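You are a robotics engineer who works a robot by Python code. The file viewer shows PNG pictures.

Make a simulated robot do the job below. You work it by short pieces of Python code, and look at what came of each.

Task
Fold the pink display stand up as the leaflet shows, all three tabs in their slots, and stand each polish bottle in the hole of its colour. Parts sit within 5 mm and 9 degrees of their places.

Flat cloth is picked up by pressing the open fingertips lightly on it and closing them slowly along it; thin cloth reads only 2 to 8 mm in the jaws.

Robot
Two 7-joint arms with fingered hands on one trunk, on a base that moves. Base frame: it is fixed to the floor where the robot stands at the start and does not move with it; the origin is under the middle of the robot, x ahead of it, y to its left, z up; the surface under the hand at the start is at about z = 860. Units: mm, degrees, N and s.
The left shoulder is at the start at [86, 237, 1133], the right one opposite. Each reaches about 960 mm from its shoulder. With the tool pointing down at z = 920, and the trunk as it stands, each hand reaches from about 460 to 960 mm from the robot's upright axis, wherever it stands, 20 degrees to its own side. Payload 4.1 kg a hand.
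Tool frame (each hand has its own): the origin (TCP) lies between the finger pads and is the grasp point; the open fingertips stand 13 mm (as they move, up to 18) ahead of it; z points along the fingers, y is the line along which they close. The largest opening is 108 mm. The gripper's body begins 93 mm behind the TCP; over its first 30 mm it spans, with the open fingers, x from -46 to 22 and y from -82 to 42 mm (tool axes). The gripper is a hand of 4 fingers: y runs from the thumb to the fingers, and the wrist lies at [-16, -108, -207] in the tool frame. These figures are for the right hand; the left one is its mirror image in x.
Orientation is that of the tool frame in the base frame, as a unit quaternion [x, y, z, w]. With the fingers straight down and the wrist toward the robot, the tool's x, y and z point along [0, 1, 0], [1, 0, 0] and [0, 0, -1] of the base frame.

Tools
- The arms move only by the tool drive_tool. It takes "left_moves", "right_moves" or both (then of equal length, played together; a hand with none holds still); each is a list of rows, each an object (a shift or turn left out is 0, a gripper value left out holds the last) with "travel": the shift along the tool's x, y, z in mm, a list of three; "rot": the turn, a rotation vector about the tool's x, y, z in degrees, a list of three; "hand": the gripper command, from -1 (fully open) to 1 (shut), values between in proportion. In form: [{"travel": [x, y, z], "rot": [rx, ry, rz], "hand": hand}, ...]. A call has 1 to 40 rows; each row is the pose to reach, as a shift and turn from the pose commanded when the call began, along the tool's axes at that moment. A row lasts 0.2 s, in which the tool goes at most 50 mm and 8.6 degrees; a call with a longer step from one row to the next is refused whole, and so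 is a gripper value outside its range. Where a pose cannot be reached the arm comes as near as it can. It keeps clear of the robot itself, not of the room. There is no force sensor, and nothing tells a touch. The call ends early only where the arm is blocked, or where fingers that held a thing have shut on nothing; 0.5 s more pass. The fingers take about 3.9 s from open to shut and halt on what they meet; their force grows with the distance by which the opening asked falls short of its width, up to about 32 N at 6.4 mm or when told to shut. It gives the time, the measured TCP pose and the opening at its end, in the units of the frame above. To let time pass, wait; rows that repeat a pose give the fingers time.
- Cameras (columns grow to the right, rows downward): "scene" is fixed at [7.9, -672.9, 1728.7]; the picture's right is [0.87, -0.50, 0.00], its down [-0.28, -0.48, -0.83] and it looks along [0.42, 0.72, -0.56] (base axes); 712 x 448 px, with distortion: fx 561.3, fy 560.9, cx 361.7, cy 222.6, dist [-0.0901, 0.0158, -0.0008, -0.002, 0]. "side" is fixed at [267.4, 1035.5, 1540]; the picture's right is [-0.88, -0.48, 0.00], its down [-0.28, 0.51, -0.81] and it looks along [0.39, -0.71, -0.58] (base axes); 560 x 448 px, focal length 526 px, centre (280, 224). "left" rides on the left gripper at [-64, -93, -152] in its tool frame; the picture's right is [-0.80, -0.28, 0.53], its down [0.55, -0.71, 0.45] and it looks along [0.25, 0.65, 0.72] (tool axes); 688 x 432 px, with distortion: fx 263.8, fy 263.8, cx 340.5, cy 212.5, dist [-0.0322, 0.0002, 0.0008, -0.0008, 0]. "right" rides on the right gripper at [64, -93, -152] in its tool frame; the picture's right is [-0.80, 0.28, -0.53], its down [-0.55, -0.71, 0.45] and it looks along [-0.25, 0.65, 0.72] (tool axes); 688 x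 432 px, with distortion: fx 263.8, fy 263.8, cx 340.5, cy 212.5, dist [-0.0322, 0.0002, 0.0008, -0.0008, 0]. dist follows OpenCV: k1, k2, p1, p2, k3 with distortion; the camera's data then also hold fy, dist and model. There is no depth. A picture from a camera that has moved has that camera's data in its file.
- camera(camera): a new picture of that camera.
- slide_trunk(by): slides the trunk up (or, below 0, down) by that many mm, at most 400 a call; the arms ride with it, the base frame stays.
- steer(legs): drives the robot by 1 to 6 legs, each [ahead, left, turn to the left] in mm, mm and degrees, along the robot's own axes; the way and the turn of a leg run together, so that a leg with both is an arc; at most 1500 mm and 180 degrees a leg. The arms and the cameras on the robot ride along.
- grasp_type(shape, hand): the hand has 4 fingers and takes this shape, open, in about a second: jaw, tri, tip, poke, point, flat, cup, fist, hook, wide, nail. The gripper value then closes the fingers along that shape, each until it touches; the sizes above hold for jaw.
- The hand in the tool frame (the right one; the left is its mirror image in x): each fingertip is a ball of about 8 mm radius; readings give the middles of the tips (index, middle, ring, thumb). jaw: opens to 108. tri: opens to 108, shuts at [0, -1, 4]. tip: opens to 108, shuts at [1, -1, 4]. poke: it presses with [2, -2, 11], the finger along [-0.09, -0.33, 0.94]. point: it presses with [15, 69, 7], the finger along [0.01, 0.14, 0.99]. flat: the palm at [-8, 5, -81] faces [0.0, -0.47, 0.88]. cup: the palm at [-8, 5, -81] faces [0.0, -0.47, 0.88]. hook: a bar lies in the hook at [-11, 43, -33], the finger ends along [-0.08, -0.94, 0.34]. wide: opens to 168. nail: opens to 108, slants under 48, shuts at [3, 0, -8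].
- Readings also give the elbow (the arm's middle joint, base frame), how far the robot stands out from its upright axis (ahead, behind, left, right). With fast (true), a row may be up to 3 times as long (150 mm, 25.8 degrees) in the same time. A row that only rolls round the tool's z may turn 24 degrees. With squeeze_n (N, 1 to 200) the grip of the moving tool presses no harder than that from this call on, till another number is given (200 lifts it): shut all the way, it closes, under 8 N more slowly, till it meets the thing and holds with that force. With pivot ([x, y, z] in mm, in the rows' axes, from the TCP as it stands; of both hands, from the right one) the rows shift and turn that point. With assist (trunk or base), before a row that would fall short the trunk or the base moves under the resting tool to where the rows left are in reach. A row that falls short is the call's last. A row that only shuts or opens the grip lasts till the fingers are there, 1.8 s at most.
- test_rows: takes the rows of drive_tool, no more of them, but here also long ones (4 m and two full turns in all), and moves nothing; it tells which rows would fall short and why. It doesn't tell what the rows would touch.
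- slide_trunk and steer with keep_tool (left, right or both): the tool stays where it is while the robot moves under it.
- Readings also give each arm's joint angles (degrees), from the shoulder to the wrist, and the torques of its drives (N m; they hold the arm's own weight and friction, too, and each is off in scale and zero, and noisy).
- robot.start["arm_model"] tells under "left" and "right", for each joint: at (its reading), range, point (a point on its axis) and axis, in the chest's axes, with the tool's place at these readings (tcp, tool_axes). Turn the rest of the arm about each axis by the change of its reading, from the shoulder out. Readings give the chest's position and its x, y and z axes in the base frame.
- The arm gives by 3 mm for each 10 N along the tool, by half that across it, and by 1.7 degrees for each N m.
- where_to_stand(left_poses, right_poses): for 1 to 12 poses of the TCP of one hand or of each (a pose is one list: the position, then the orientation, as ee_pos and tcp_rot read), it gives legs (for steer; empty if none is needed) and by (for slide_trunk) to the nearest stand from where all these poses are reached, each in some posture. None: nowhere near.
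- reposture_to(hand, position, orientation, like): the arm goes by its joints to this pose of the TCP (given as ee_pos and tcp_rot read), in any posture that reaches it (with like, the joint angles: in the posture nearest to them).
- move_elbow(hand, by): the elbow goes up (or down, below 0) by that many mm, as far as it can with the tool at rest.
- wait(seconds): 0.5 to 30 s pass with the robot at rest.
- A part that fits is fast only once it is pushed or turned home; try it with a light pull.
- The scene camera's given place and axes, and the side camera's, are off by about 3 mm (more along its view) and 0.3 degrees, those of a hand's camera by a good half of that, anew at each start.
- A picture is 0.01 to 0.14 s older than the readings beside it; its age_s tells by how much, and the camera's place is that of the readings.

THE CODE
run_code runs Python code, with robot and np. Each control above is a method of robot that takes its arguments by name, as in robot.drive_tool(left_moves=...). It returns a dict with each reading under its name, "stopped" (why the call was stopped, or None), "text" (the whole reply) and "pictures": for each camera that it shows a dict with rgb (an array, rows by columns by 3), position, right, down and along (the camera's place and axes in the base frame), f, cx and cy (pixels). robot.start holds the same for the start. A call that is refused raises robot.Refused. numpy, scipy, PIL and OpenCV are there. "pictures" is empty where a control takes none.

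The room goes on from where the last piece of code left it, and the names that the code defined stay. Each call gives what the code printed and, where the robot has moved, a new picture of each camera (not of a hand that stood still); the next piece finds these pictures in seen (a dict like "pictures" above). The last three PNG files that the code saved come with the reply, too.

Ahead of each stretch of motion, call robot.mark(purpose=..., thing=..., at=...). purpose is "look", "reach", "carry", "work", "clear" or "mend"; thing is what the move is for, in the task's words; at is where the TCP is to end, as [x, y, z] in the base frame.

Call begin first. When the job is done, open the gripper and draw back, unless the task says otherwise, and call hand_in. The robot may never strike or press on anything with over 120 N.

Request:
begin()

```text
The code runs in /workdir/runs/start0.
clock: 0.0
left_ee_pos: [473.5, 345.8, 1132.1]
left_tcp_rot: [0.707, 0.707, -0.001, -0.001]
left_opening: 107.7
left_shape: jaw
left_fingertips: [[-9.4, 61.2, 3.8], [10.5, 62.5, 3.6], [27.8, 61.7, -0.6], [6.1, -61.3, 2.7]]
left_joint angles: [48.9, 93.7, -10.5, 118.1, -89.8, 89.6, -138.9]
left_joint torques: [10.48, 14.37, 7.88, -2.22, 0.18, -0.71, 0.11]
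left_elbow: [177.5, 604.8, 1205.1]
right_ee_pos: [661.1, -134.4, 1151.8]
right_tcp_rot: [0.707, 0.707, -0.001, 0.0]
right_opening: 107.7
right_shape: jaw
right_fingertips: [[8.5, 60.7, 4.9], [-9.4, 61.9, 4.6], [-28.0, 61.9, -0.4], [-7.6, -60.0, 1.9]]
right_joint angles: [95.3, 56.6, -56.9, 88.9, -105.1, 90.3, -128.5]
right_joint torques: [19.61, 6.94, 8.85, 0.89, 0.24, -0.78, -0.08]
right_elbow: [404.0, -430.5, 1260.5]
trunk travel left (down, up): [-632.0, 308.0]
robot x, y, heading: [-3.3, 0.3, 0.2]
stands out: [743.0, 289.0, 676.0, 508.0]
chest position: [4.0, 1.6, 1125.4]
chest axes: [[1.0, 0.0, -0.0037], [0.0, 1.0, -0.0009], [0.0037, 0.0009, 1.0]]
at 0 s; pictures: scene, right, left, side
```

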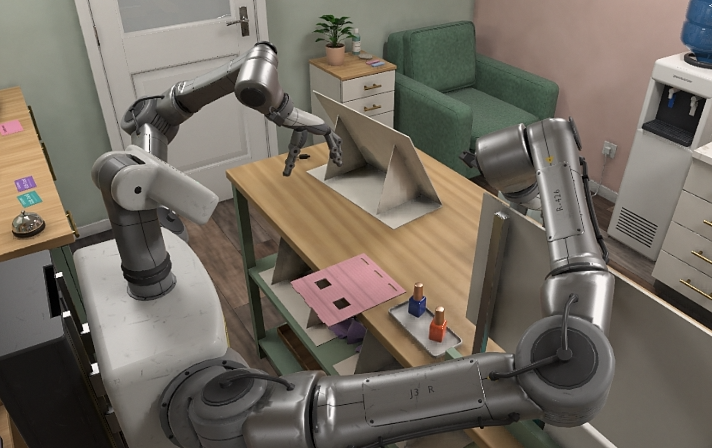

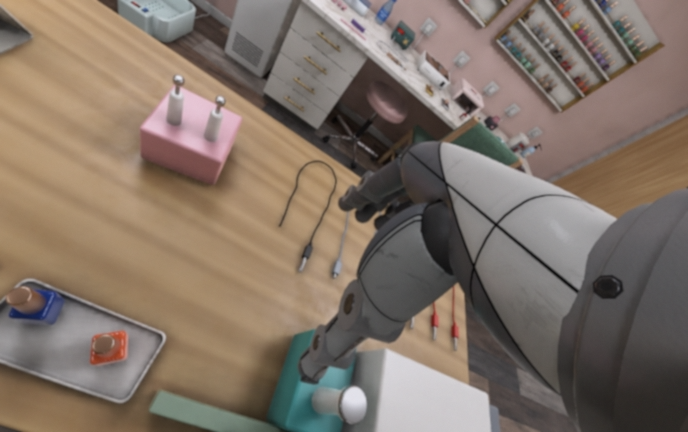

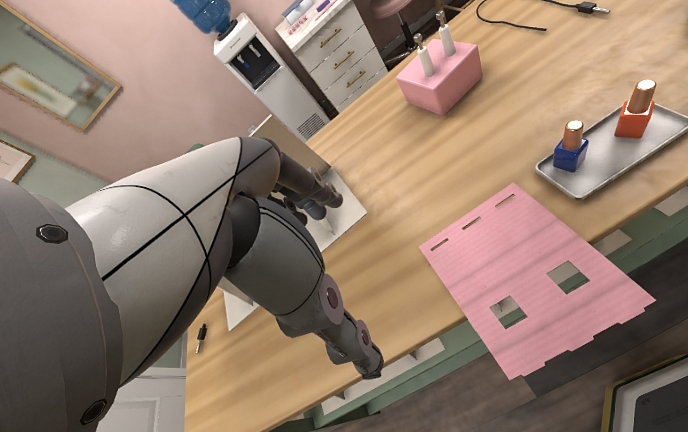

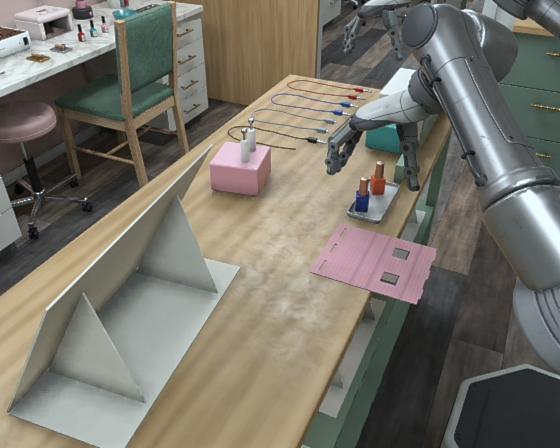

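```python
from PIL import Image
import cv2, os
print(robot.start.keys())
P=robot.start['pictures']
for k,v in P.items():
    print(k,{a:(b if a!='rgb' else b.shape) for a,b in v.items()})
print(robot.start['arm_model'])
def crop(p,box,s,name):
    im=Image.fromarray(p['rgb']).crop(box)
    im=im.resize((int(im.width*s),int(im.height*s)),Image.BICUBIC); im.save(name)
crop(P['scene'],(270,70,490,380),4,'a.png')
crop(P['left'],(400,60,688,400),4,'b.png')
crop(P['side'],(290,140,460,320),6,'c.png')
```

```text
dict_keys(['stopped', 'text', 'clock', 'left_ee_pos', 'left_tcp_rot', 'left_opening', 'left_shape', 'left_fingertips', 'left_joint angles', 'left_joint torques', 'left_elbow', 'right_ee_pos', 'right_tcp_rot', 'right_opening', 'right_shape', 'right_fingertips', 'right_joint angles', 'right_joint torques', 'right_elbow', 'trunk travel left (down, up)', 'robot x, y, heading', 'stands out', 'chest position', 'chest axes', 'pictures', 'arm_model'])
scene {'position': array([   7.9, -672.9, 1728.7]), 'right': array([ 0.8666, -0.499 ,  0.    ]), 'down': array([-0.2769, -0.4809, -0.8319]), 'along': array([ 0.4151,  0.7209, -0.555 ]), 'f': 561.3, 'cx': 361.7, 'cy': 222.6, 'fy': 560.9, 'dist': array([-0.0901,  0.0158, -0.0008, -0.002 ,  0.    ]), 'model': 'radial', 'age_s': 0.088, 'rgb': (448, 712, 3)}
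right {'position': array([ 567.6,  -69. , 1303.6]), 'right': array([ 0.2841, -0.7978,  0.5319]), 'down': array([-0.7072, -0.549 , -0.4457]), 'along': array([ 0.6475, -0.2495, -0.72  ]), 'f': 263.8, 'cx': 340.5, 'cy': 212.5, 'fy': 263.8, 'dist': array([-0.0322,  0.0002,  0.0008, -0.0008,  0.    ]), 'model': 'radial', 'age_s': 0.081, 'rgb': (432, 688, 3)}
left {'position': array([ 380.2,  280.3, 1282. ]), 'right': array([-0.2828, -0.7986, -0.5312]), 'down': array([-0.7051,  0.5485, -0.4493]), 'along': array([ 0.6501,  0.2475, -0.7183]), 'f': 263.8, 'cx': 340.5, 'cy': 212.5, 'fy': 263.8, 'dist': array([-0.0322,  0.0002,  0.0008, -0.0008,  0.    ]), 'model': 'radial', 'age_s': 0.098, 'rgb': (432, 688, 3)}
side {'position': array([ 267.4, 1035.5, 1540. ]), 'right': array([-0.8788, -0.4772,  0.    ]), 'down': array([-0.2783,  0.5125, -0.8124]), 'along': array([ 0.3877, -0.7139, -0.5831]), 'f': 525.5, 'cx': 280.0, 'cy': 224.0, 'age_s': 0.091, 'rgb': (448, 560, 3)}
{'left': {'at': [48.92, 93.69, -10.46, 118.09, -89.82, 89.62, -138.91], 'range': [[-66.0, 170.0], [-23.0, 147.0], [-147.0, 147.0], [2.0, 144.0], [-164.0, 164.0], [-115.0, 115.0], [-172.0, 172.0]], 'point': [[65.8, 164.6, 0.7], [82.2, 236.0, 8.0], [102.3, 347.9, 24.3], [173.8, 601.8, 81.0], [253.9, 556.1, 141.4], [355.2, 359.3, 216.6], [388.6, 359.4, 172.9]], 'axis': [[0.0011, -0.9551, -0.2964], [0.6545, -0.2234, 0.7223], [-0.1754, -0.9741, -0.1424], [0.6045, 0.0076, -0.7966], [-0.603, 0.6579, -0.4512], [0.5225, 0.7531, 0.3998], [-0.6069, -0.0009, 0.7948]], 'slides': [False, False, False, False, False, False, False], 'tcp': [464.8, 343.4, 10.3], 'tool_axes': [[0.0001, 1.0, 0.0012], [1.0, -0.0001, 0.0063], [0.0063, 0.0012, -1.0]]}, 'right': {'at': [95.29, 56.56, -56.86, 88.88, -105.14, 90.3, -128.55], 'range': [[-66.0,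 170.0], [-23.0, 147.0], [-147.0, 147.0], [2.0, 144.0], [-164.0, 164.0], [-115.0, 115.0], [-172.0, 172.0]], 'point': [[65.8, -166.7, 0.4], [87.4, -233.3, 23.1], [175.7, -300.5, 52.7], [396.8, -432.3, 133.8], [472.7, -368.7, 182.1], [542.6, -152.5, 237.2], [576.0, -152.5, 193.5]], 'axis': [[-0.0011, -0.9556, 0.2946], [0.0958, -0.2934, -0.9512], [0.7688, -0.5851, 0.2579], [-0.4259, -0.1677, 0.8891], [0.492, 0.7818, 0.3831], [-0.6218, 0.6235, -0.474], [0.6068, 0.0009, -0.7949]], 'slides': [False, False, False, False, False, False, False], 'tcp': [652.1, -136.1, 31.0], 'tool_axes': [[-0.0002, 1.0, 0.001], [1.0, 0.0002, 0.0062], [0.0062, 0.001, -1.0]]}}
at 0 s; pictures: a.png, b.png, c.png
```

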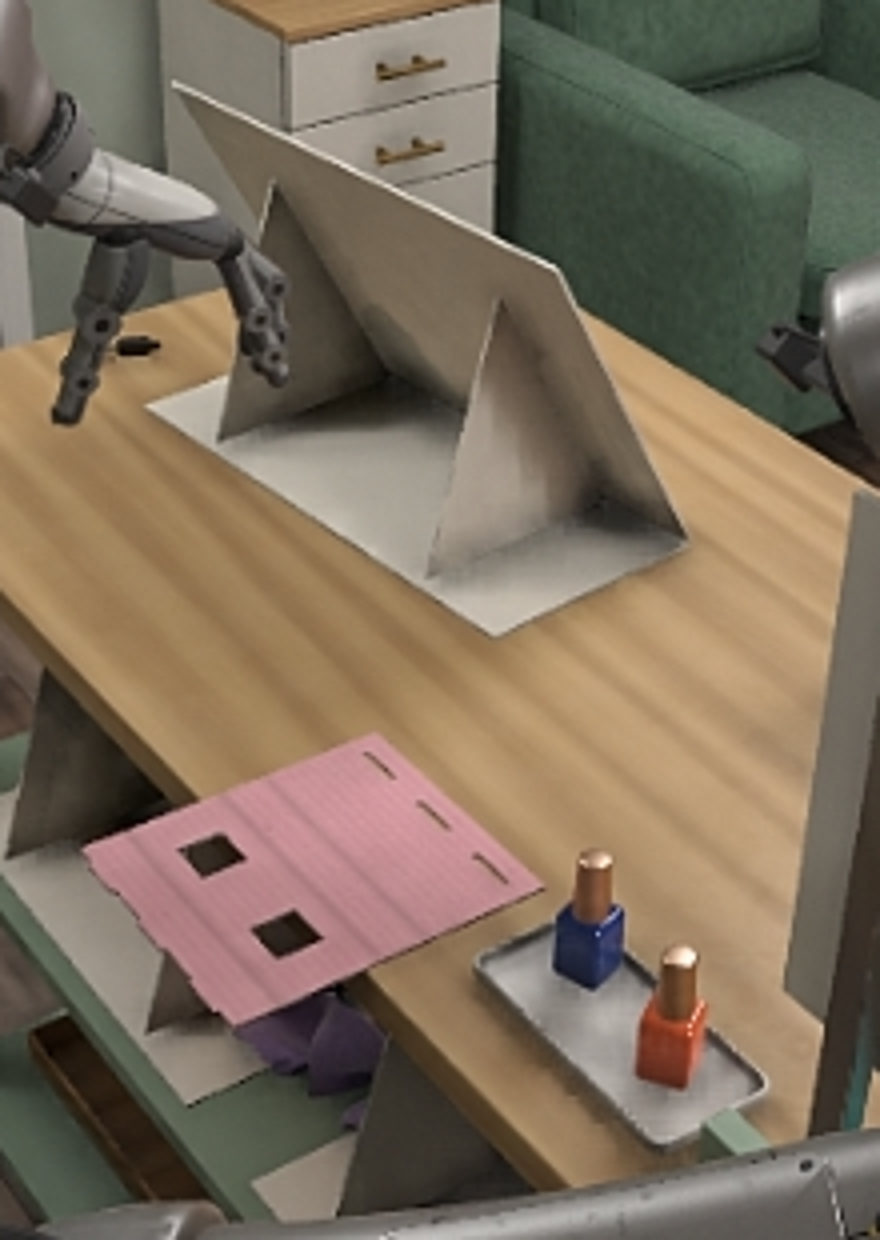

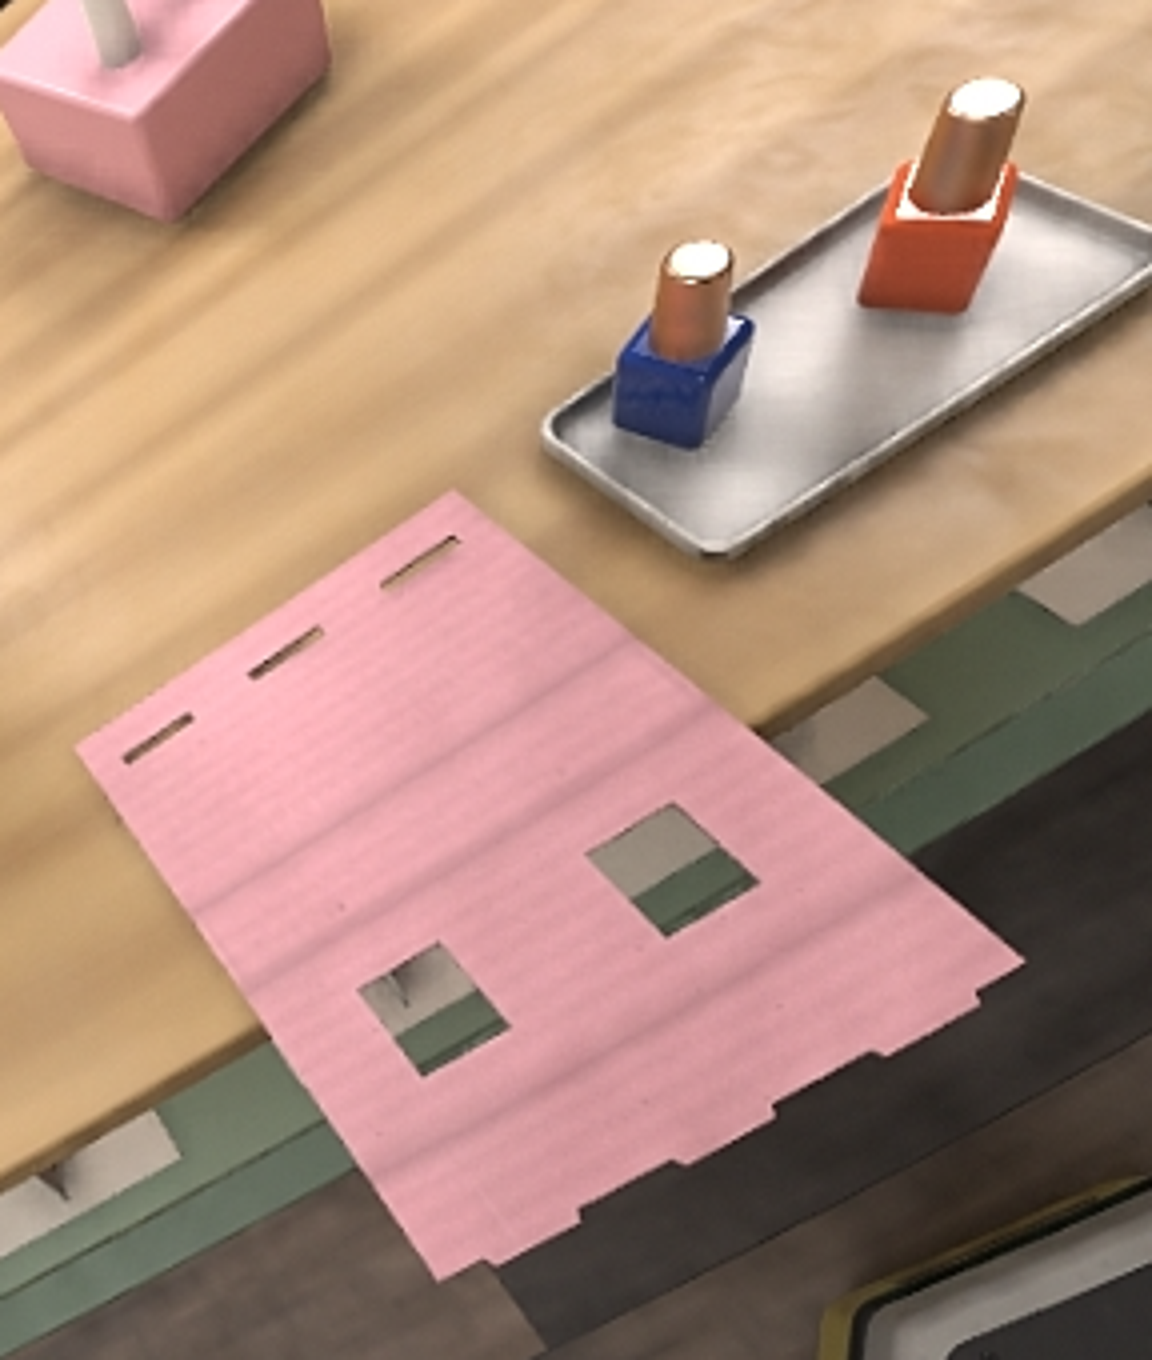

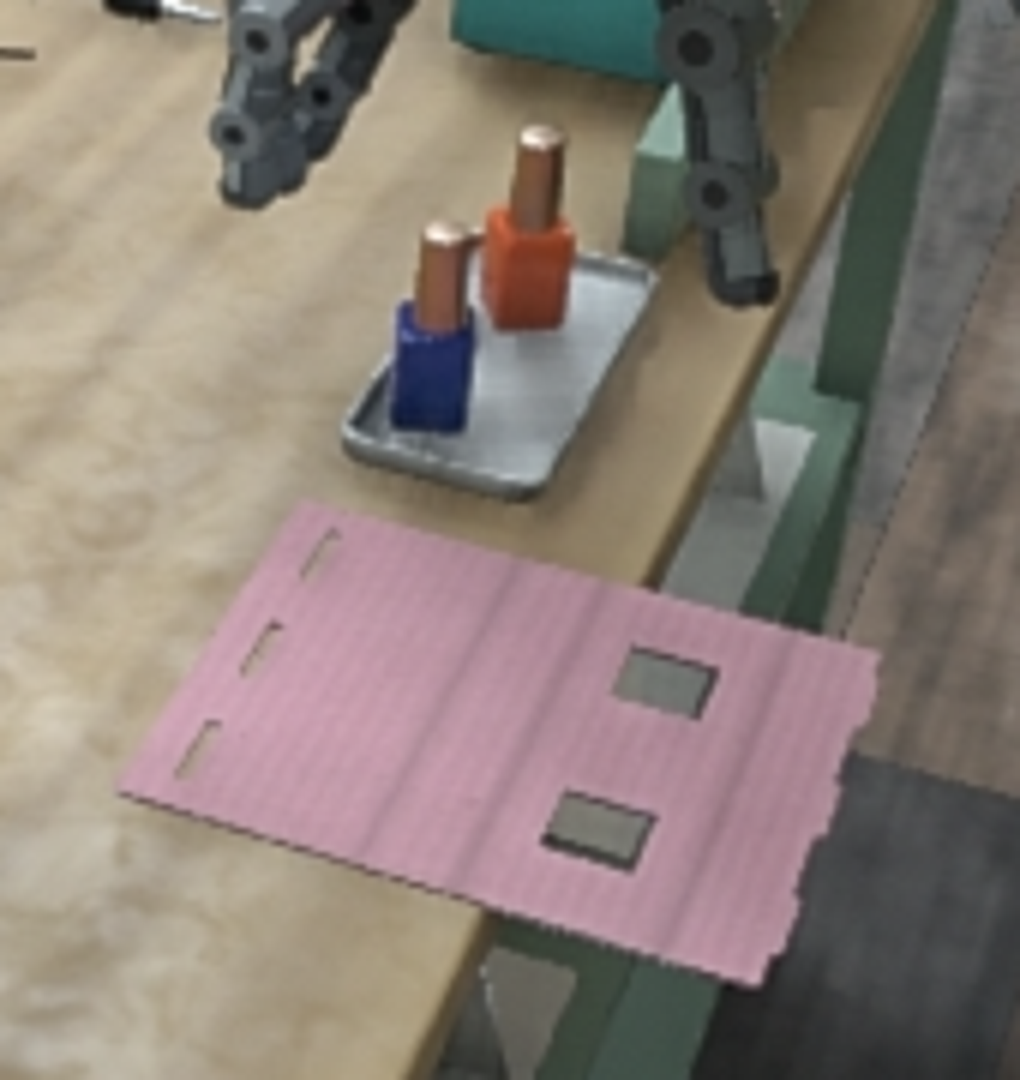

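```python
from scipy.spatial.transform import Rotation as Rot
def Kd(p):
    K=np.array([[p['f'],0,p['cx']],[0,p.get('fy',p['f']),p['cy']],[0,0,1.]])
    d=np.array(p.get('dist',np.zeros(5)),float)
    return K,d
def Rc(p): return np.array([p['right'],p['down'],p['along']],float)
def ray(p,uv):
    K,d=Kd(p)
    n=cv2.undistortPointsIter(np.array([[uv]],float),K,d,None,None,(3,100,1e-9))[0,0]
    v=Rc(p).T@np.array([n[0],n[1],1]); return np.array(p['position'],float),v/np.linalg.norm(v)
def onz(p,uv,z):
    o,v=ray(p,uv); return o+v*(z-o[2])/v[2]
def proj(p,X):
    K,d=Kd(p); X=np.atleast_2d(np.array(X,float))
    c=(X-p['position'])@Rc(p).T
    return cv2.projectPoints(c,np.zeros(3),np.zeros(3),K,d)[0][:,0]
def tri(obs):
    A=np.zeros((3,3));b=np.zeros(3);rs=[]
    for p,uv in obs:
        o,v=ray(p,uv);M=np.eye(3)-np.outer(v,v);A+=M;b+=M@o;rs.append((o,M))
    X=np.linalg.solve(A,b)
    return X,[round(float(np.linalg.norm(M@(X-o))),1) for o,M in rs]
np.set_printoptions(precision=1,suppress=True)
crop(P['scene'],(0,0,712,448),2.2,'a.png')
crop(P['side'],(0,0,560,448),2.6,'b.png')
crop(P['right'],(0,0,688,432),2.2,'c.png')
```

```text
at 0 s; pictures: a.png, b.png, c.png
```

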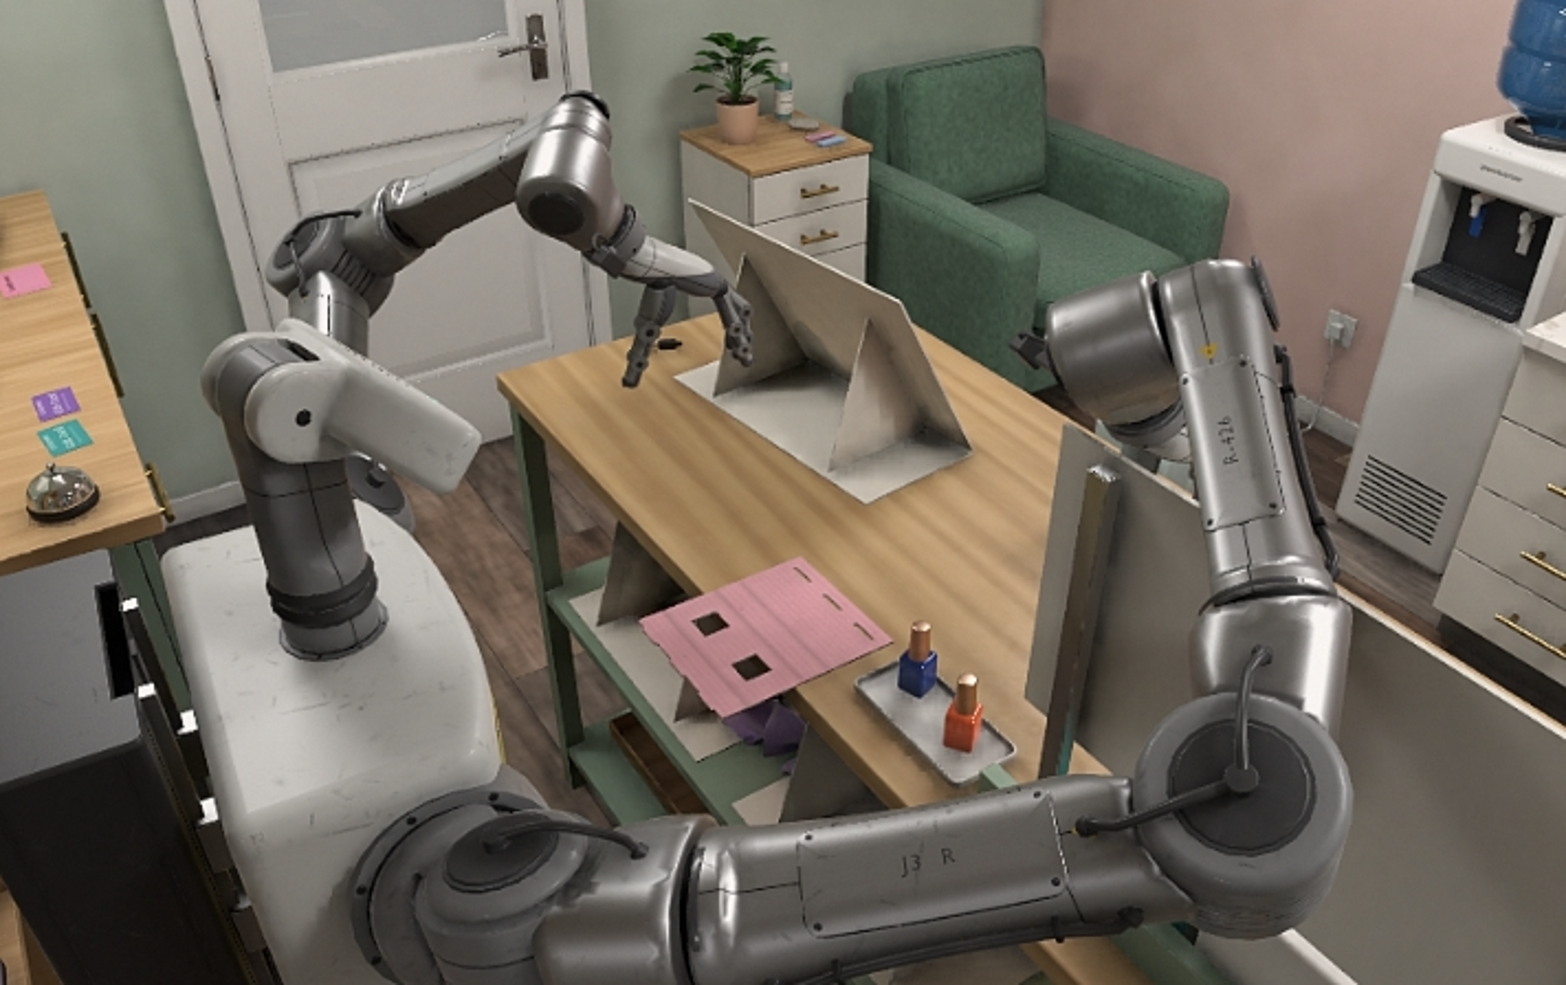

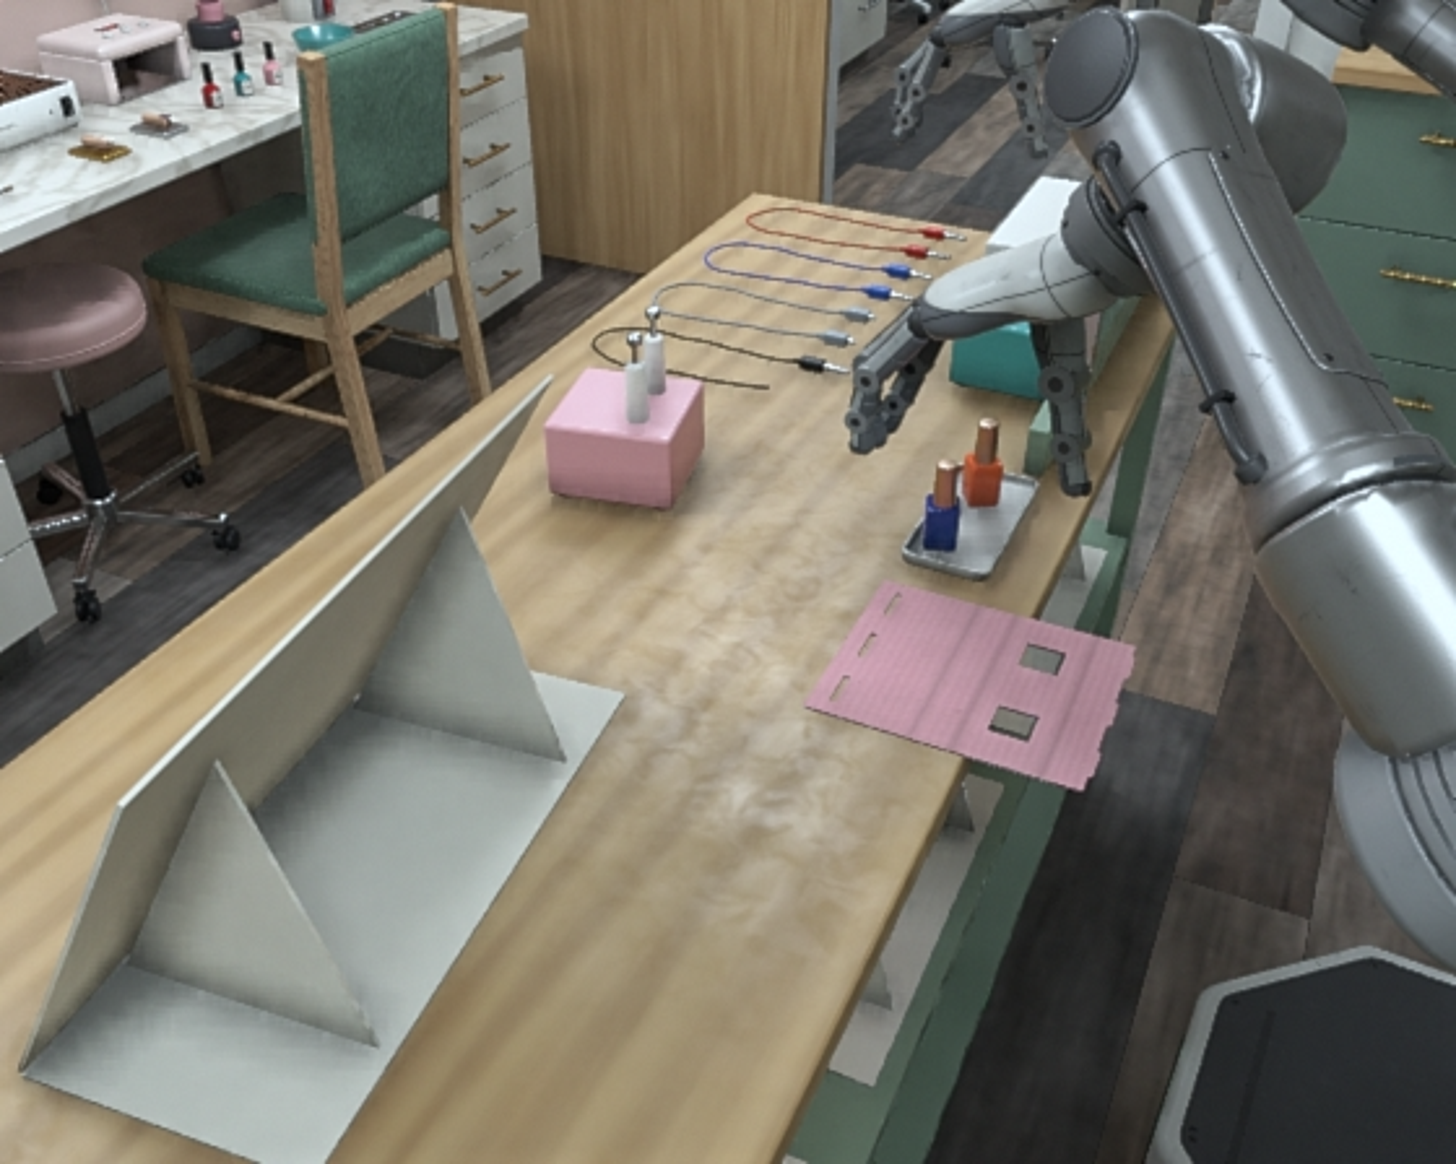

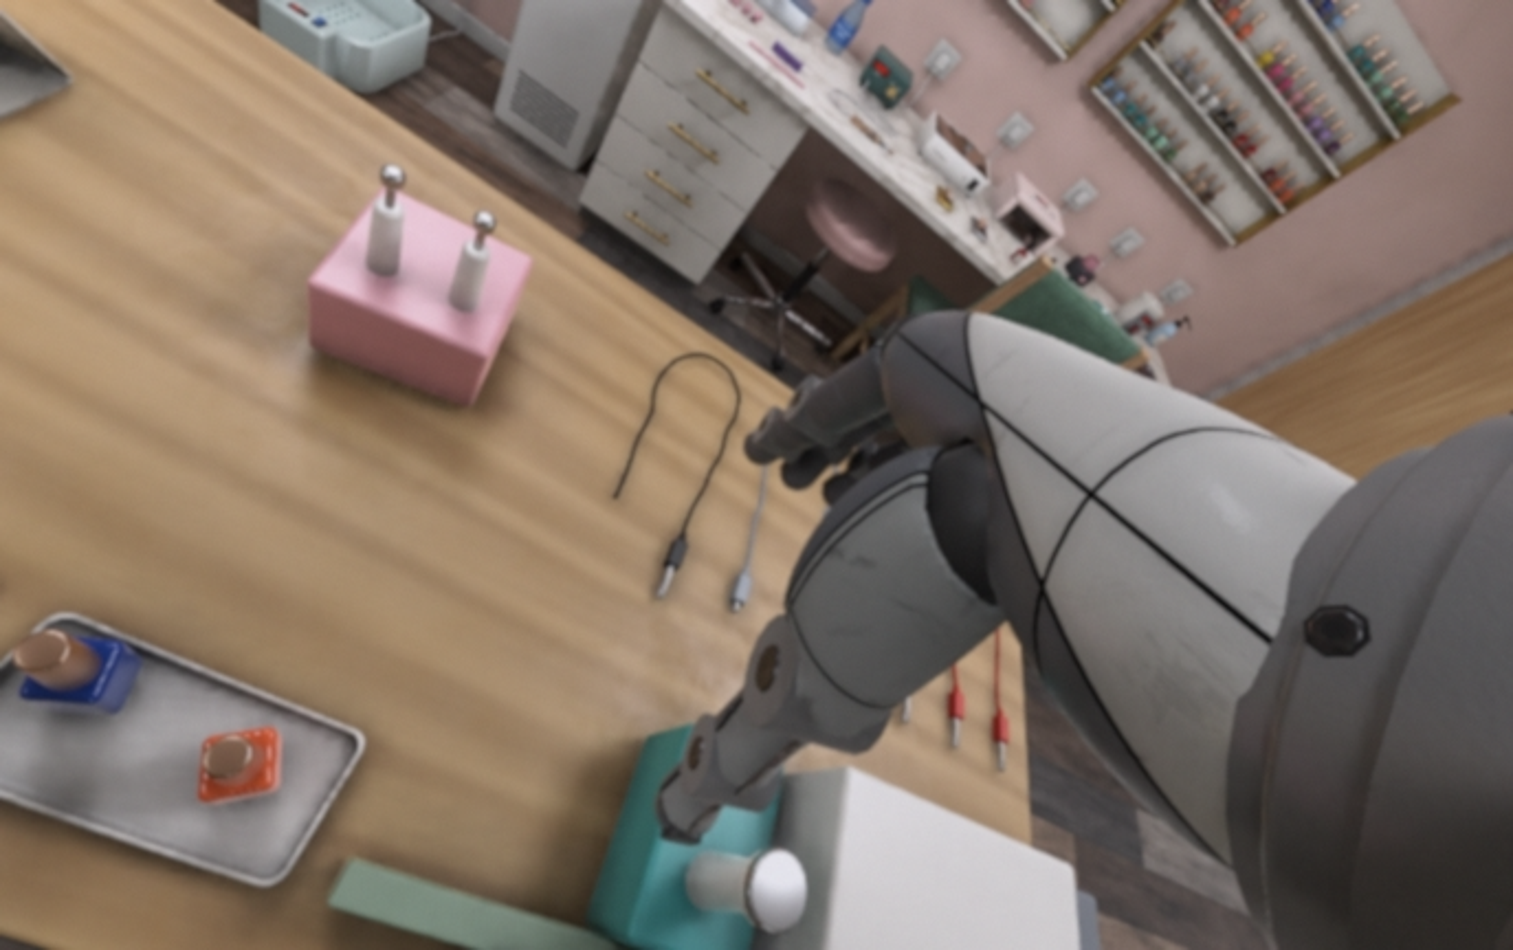

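```python
S,L,D,Rr=P['scene'],P['left'],P['side'],P['right']
sa=lambda u,v:(270+(u+.5)/4-.5,70+(v+.5)/4-.5)
lb=lambda u,v:(400+(u+.5)/4-.5,60+(v+.5)/4-.5)
dc=lambda u,v:(290+(u+.5)/6-.5,140+(v+.5)/6-.5)
print('far-left',tri([(S,sa(377,732)),(L,lb(75,748)),(D,dc(117,791))]))
print('far-right',tri([(S,sa(546,886)),(L,lb(454,489)),(D,dc(305,500))]))
print('near-left',tri([(S,sa(82,849)),(L,lb(439,1281)),(D,dc(758,988))]))
print('near-right',tri([(S,sa(235,1028)),(L,lb(1026,962)),(D,dc(881,652))]))
d2=lambda u,v:((u+.5)/2.6-.5,(v+.5)/2.6-.5)
s2=lambda u,v:((u+.5)/2.2-.5,(v+.5)/2.2-.5)
print('stand top R',tri([(S,sa(555,266)),(D,d2(551,376))]))
print('stand top L',tri([(S,sa(173,82)),(D,d2(120,804))]))
print('stand base near R',tri([(S,sa(497,636)),(D,d2(625,693))]))
print('stand base far R',onz(S,sa(689,543),862))
print('stand base far L',onz(D,d2(22,1075),862))
print('stand base near L',onz(S,sa(146,405),862))
print('blue cap',tri([(S,sa(595,858)),(L,lb(699,260)),(D,dc(443,233)),(Rr,s2(42,652))]))
print('red cap',tri([(S,sa(680,955)),(L,lb(986,98)),(D,dc(541,137)),(Rr,s2(228,757))]))
for n,uv in [('s1a',(123,760)),('s1b',(192,714)),('s2a',(248,675)),('s2b',(322,627)),('s3a',(380,585)),('s3b',(457,536)),('c1L',(195,915)),('c1R',(635,645)),('c2L',(245,988)),('c2R',(715,705)),('c3L',(380,1180)),('c3R',(922,872)),('h1',(357,991)),('h1',(439,941)),('h1',(512,1026)),('h1',(424,1078)),('h2',(584,854)),('h2',(673,801)),('h2',(761,882)),('h2',(667,939)),('tab',(497,1266)),('tab',(581,1222)),('tab',(686,1165)),('tab',(775,1117)),('tab',(887,1057)),('tab',(981,1005)),('edge',(0,1165)),('edge',(1150,470))]:
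    print(n,onz(L,lb(*uv),862))
print('table far',onz(D,d2(755,194),860),onz(D,d2(0,768),860),onz(S,s2(498,376),860))
print('green bar',onz(Rr,s2(352,858),890),onz(Rr,s2(332,903),890))
print('white',tri([(Rr,s2(850,768)),(D,d2(988,240))]),tri([(Rr,s2(1073,867)),(D,d2(1040,178))]))
```

```text
far-left (array([589.6, 320.4, 866.7]), [3.1, 4.0, 2.3])
far-right (array([599.8, 141.7, 867.6]), [2.4, 3.5, 2.2])
near-left (array([379.4, 308.2, 865. ]), [4.0, 4.3, 2.1])
near-right (array([389.9, 129. , 865.9]), [3.2, 3.3, 1.7])
stand top R (array([ 752.5,  385.3, 1130. ]), [0.1, 0.1])
stand top L (array([ 686.2,  796.5, 1131.3]), [0.9, 0.9])
stand base near R (array([714.1, 376.5, 868. ]), [1.0, 1.0])
stand base far R [904.6 414.5 862. ]
stand base far L [842.1 816.7 862. ]
stand base near L [650.9 803.7 862. ]
blue cap (array([579.6,  69.3, 948.7]), [3.1, 2.7, 3.6, 2.7])
red cap (array([573.3, -15.6, 949. ]), [2.7, 2.2, 2.8, 2.1])
s1a [577.9 302.8 862. ]
s1b [579.9 269.4 862. ]
s2a [582.1 242.6 862. ]
s2b [583.6 208.9 862. ]
s3a [586.2 181.9 862. ]
s3b [587.2 148.7 862. ]
c1L [509.6 310.6 862. ]
c1R [518.  134.2 862. ]
c2L [479.2 308.9 862. ]
c2R [488.6 131.  862. ]
c3L [410.8 303.9 862. ]
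c3R [421.7 126.  862. ]
h1 [462.1 277.2 862. ]
h1 [464.4 245.8 862. ]
h1 [433.1 243.5 862. ]
h1 [430.7 275.  862. ]
h2 [467.6 192.8 862. ]
h2 [469.2 161.5 862. ]
h2 [437.9 159.7 862. ]
h2 [435.6 191.1 862. ]
tab [379.3 287.9 862. ]
tab [380.9 261.  862. ]
tab [383.1 228.1 862. ]
tab [384.7 201.1 862. ]
tab [386.3 168.1 862. ]
tab [387.8 141.  862. ]
edge [463.1 419.6 862. ]
edge [486.3  -6.6 862. ]
table far [1137.7 -644.8  860. ] [1070.9  652.8  860. ] [427.3 940.  860. ]
green bar [555.4 -88.6 890. ] [535.8 -92.  890. ]
white (array([ 687.4, -313.8,  991.9]), [0.6, 0.6]) (array([ 704.9, -547.2,  984.4]), [1.0, 1.0])
at 0 s; pictures: none, as the robot has not moved
```

```python
def onx(p,uv,x):
    o,v=ray(p,uv); return o+v*(x-o[0])/v[0]
for x in (480,520,560,600,650):
    print(x,[onx(S,s2(*uv),x) for uv in [(1062,425),(1027,695),(1566,730),(1103,470),(1050,770),(1345,975)]])
print(proj(S,[[687,-314,992],[705,-547,985],[661,-134,1151],[850,0,930]])*2.2)
crop(S,(440,160,712,448),4,'a.png')
crop(D,(340,0,500,200),6,'b.png')
crop(L,(0,0,688,432),2.2,'c.png')
```

```text
480 [array([ 480. , -184.6, 1338.1]), array([ 480. , -187.7, 1112.8]), array([ 480. , -520.3, 1358.5]), array([ 480. , -224.8, 1327.2]), array([ 480. , -222.5, 1066.7]), array([ 480. , -474.3, 1127.5])]
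520 [array([ 520. , -143.2, 1305. ]), array([ 520. , -146.6, 1060.6]), array([ 520. , -507.4, 1327.2]), array([ 520. , -186.8, 1293.2]), array([ 520. , -184.3, 1010.6]), array([ 520. , -457.5, 1076.6])]
560 [array([ 560. , -101.9, 1271.9]), array([ 560. , -105.5, 1008.4]), array([ 560. , -494.5, 1295.8]), array([ 560. , -148.9, 1259.2]), array([ 560. , -146.2,  954.5]), array([ 560. , -440.7, 1025.7])]
600 [array([ 600. ,  -60.5, 1238.8]), array([600. , -64.4, 956.2]), array([ 600. , -481.6, 1264.4]), array([ 600. , -110.9, 1225.1]), array([ 600. , -108. ,  898.4]), array([ 600. , -423.9,  974.7])]
650 [array([ 650. ,   -8.8, 1197.4]), array([650., -13., 891.]), array([ 650. , -465.4, 1225.2]), array([ 650. ,  -63.5, 1182.6]), array([650. , -60.3, 828.3]), array([ 650. , -402.8,  911.1])]
[[1314.7  809.3]
 [1588.8 1024.7]
 [1166.2  540.2]
 [1172.2  592.5]]
at 0 s; pictures: a.png, b.png, c.png
```

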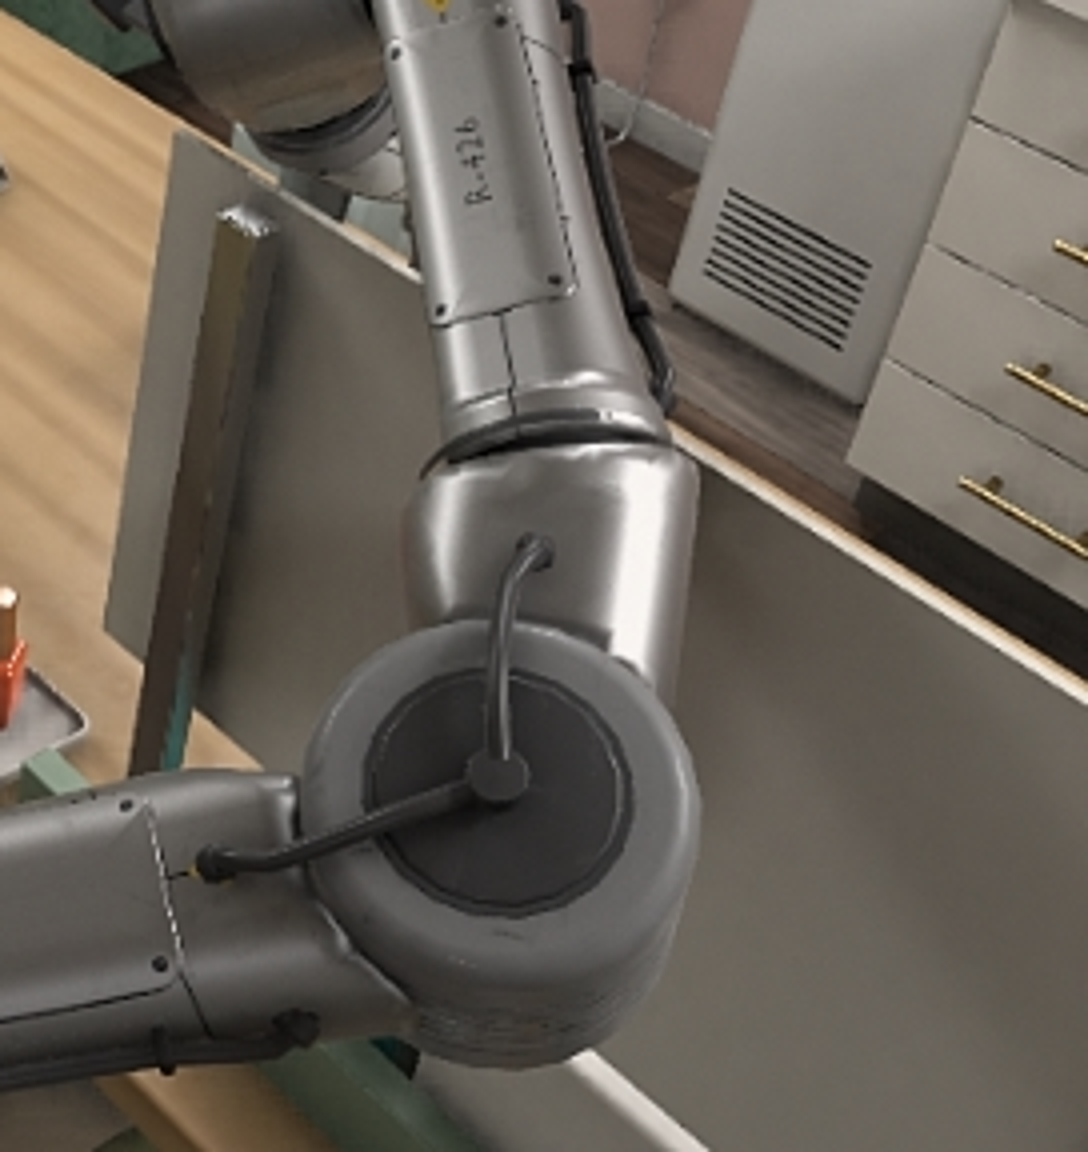

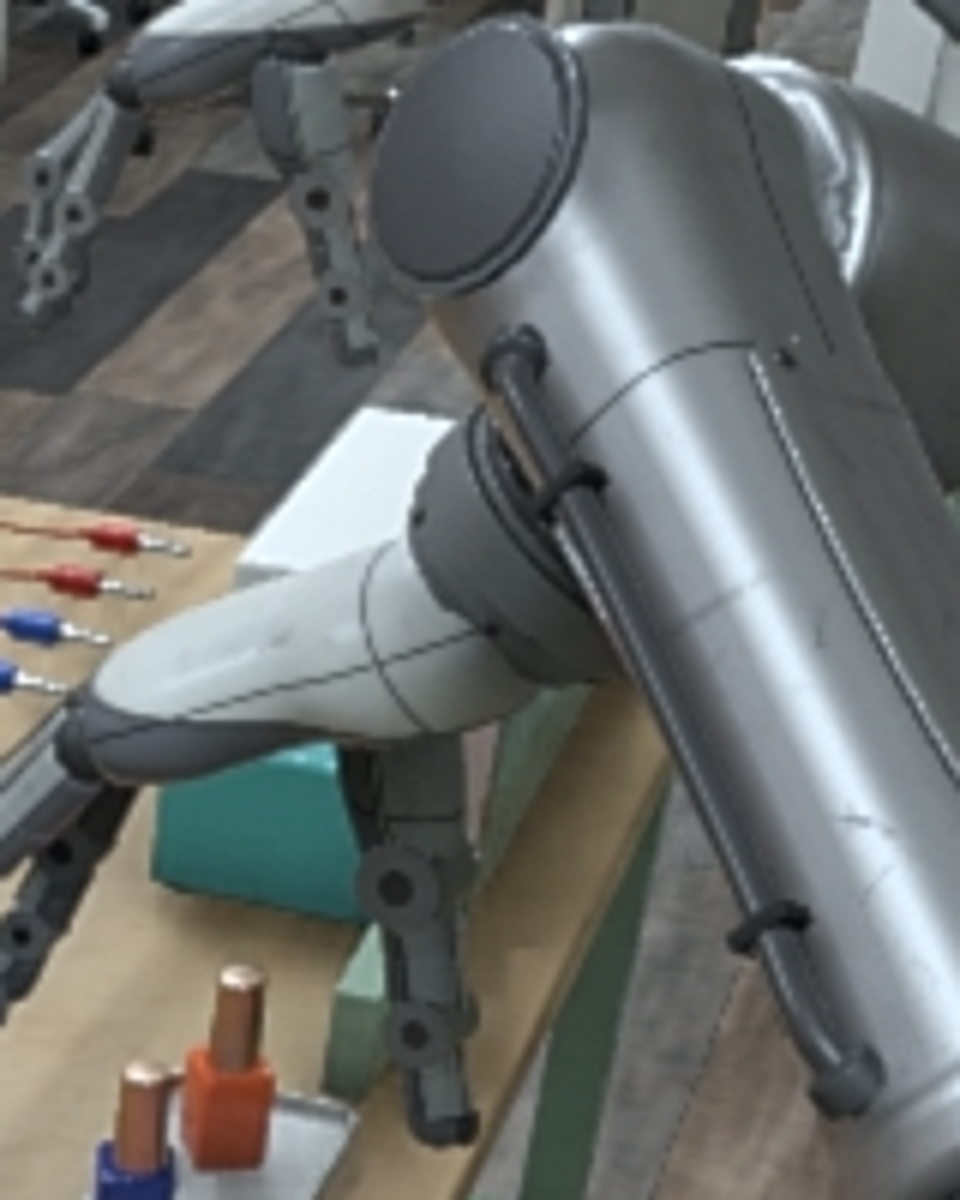

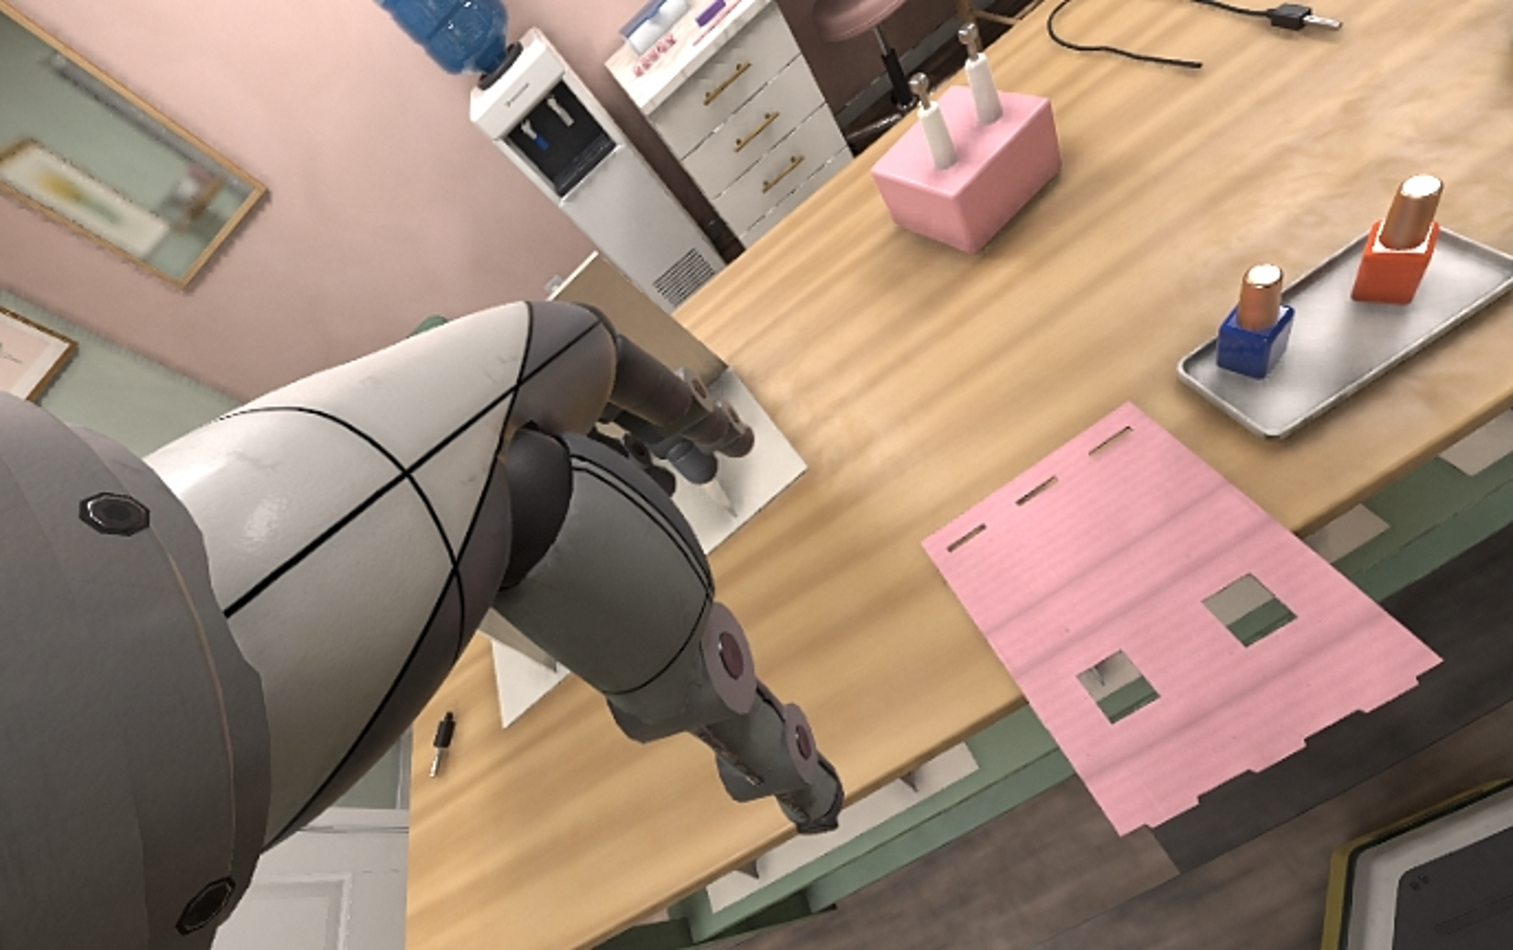

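```python
# board's left edge: vertical line; intersect the scene ray and side ray in plan
def plan_x(a,b):
    (o1,v1),(o2,v2)=a,b
    t=np.linalg.solve(np.array([v1[:2],-v2[:2]]).T,(o2-o1)[:2]); return o1+v1*t[0],o2+v2*t[1]
print(plan_x(ray(S,s2(1062,425)),ray(D,(430.5,1))))
AM=robot.start['arm_model']
st=robot.start
def chest(r): return np.array(r['chest position'],float),np.array(r['chest axes'],float).T
def rodr(a,t):
    K=np.array([[0,-a[2],a[1]],[a[2],0,-a[0]],[-a[1],a[0],0]]);return np.eye(3)+np.sin(t)*K+(1-np.cos(t))*K@K
AMn={h:dict(at=np.array(AM[h]['at']),pt=np.array(AM[h]['point']),ax=np.array([np.array(a)/np.linalg.norm(a) for a in AM[h]['axis']]),tcp=np.array(AM[h]['tcp']),R=np.array(AM[h]['tool_axes']).T,rg=np.array(AM[h]['range'])) for h in AM}
def fk(h,q,ch):
    m=AMn[h];R=ch[1].copy();t=ch[0].copy();pts=[];axs=[]
    for i in range(7):
        pts.append(R@m['pt'][i]+t);axs.append(R@m['ax'][i])
        Ri=rodr(m['ax'][i],np.radians(q[i]-m['at'][i]))
        t=t+R@(m['pt'][i]-Ri@m['pt'][i]);R=R@Ri
    return R@m['tcp']+t,R@m['R'],np.array(pts),np.array(axs)
def ik(h,p,Rt,q0,ch,it=60,mid=0.0):
    m=AMn[h];q=np.array(q0,float);lo,hi=m['rg'][:,0]+2,m['rg'][:,1]-2
    for k in range(it):
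        x,R,pts,axs=fk(h,q,ch)
        e=np.r_[(p-x)/300,Rot.from_matrix(Rt@R.T).as_rotvec()]
        if np.linalg.norm(e)<1e-3 and (k>3 or mid==0):break
        J=np.r_[np.cross(axs,x-pts).T/300,axs.T]
        w=np.ones(7)
        for _ in range(2):
            Jw=J*w;Ji=Jw.T@np.linalg.inv(Jw@Jw.T+1e-3*np.eye(6));dq=Ji@e*w
            if mid and k<it//2:
                s=(q-(lo+hi)/2)/((hi-lo)/2);dq+=(np.eye(7)-Ji@Jw)@(-mid*s**5)*w
            bad=((q<=lo+1e-6)&(dq<0))|((q>=hi-1e-6)&(dq>0))
            if not bad.any():break
            w[bad]=0
        n=np.abs(dq).max()
        if n>0.3:dq*=0.3/n
        q=np.clip(q+np.degrees(dq),lo,hi)
    x,R,pts,axs=fk(h,q,ch)
    return q,np.linalg.norm(p-x),np.degrees(Rot.from_matrix(Rt@R.T).magnitude()),pts
ch0=chest(st)
for h in ('left','right'):
    x,R,pts,axs=fk(h,st[h+'_joint angles'],ch0);print(h,x);print(pts); print((pts-x)@R)
crop(S,(220,160,420,400),5,'a.png')
crop(D,(290,200,560,448),4,'b.png')
```

```text
(array([ 542.3, -120.1, 1286.5]), array([ 542.3, -120.1, 1282.1]))
left [ 468.8  345.  1133.3]
[[  69.8  166.2 1125.7]
 [  86.2  237.6 1132.9]
 [ 106.4  349.5 1149. ]
 [ 178.   603.5 1205.2]
 [ 258.4  557.8 1265.3]
 [ 360.1  361.1 1340.1]
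 [ 393.3  361.2 1296.3]]
[[-178.8 -399.     6.9]
 [-107.4 -382.5   -0.2]
 [   4.5 -362.4  -16.3]
 [ 258.5 -290.6  -72.3]
 [ 212.9 -210.1 -132.3]
 [  16.1 -108.3 -207. ]
 [  16.2  -75.2 -163.1]]
right [ 656.1 -134.7 1154. ]
[[  69.8 -165.1 1125.7]
 [  91.5 -231.7 1148.4]
 [ 179.8 -298.9 1177.8]
 [ 401.1 -430.8 1258.2]
 [ 477.2 -367.1 1306.1]
 [ 547.4 -150.9 1360.7]
 [ 580.6 -150.9 1316.8]]
[[ -30.8 -586.3   27.1]
 [ -97.4 -564.5    4.5]
 [-164.5 -476.1  -24.7]
 [-296.2 -254.5 -104.8]
 [-232.5 -178.4 -152.6]
 [ -16.2 -108.2 -206.9]
 [ -16.2  -75.1 -163. ]]
at 0 s; pictures: a.png, b.png
```

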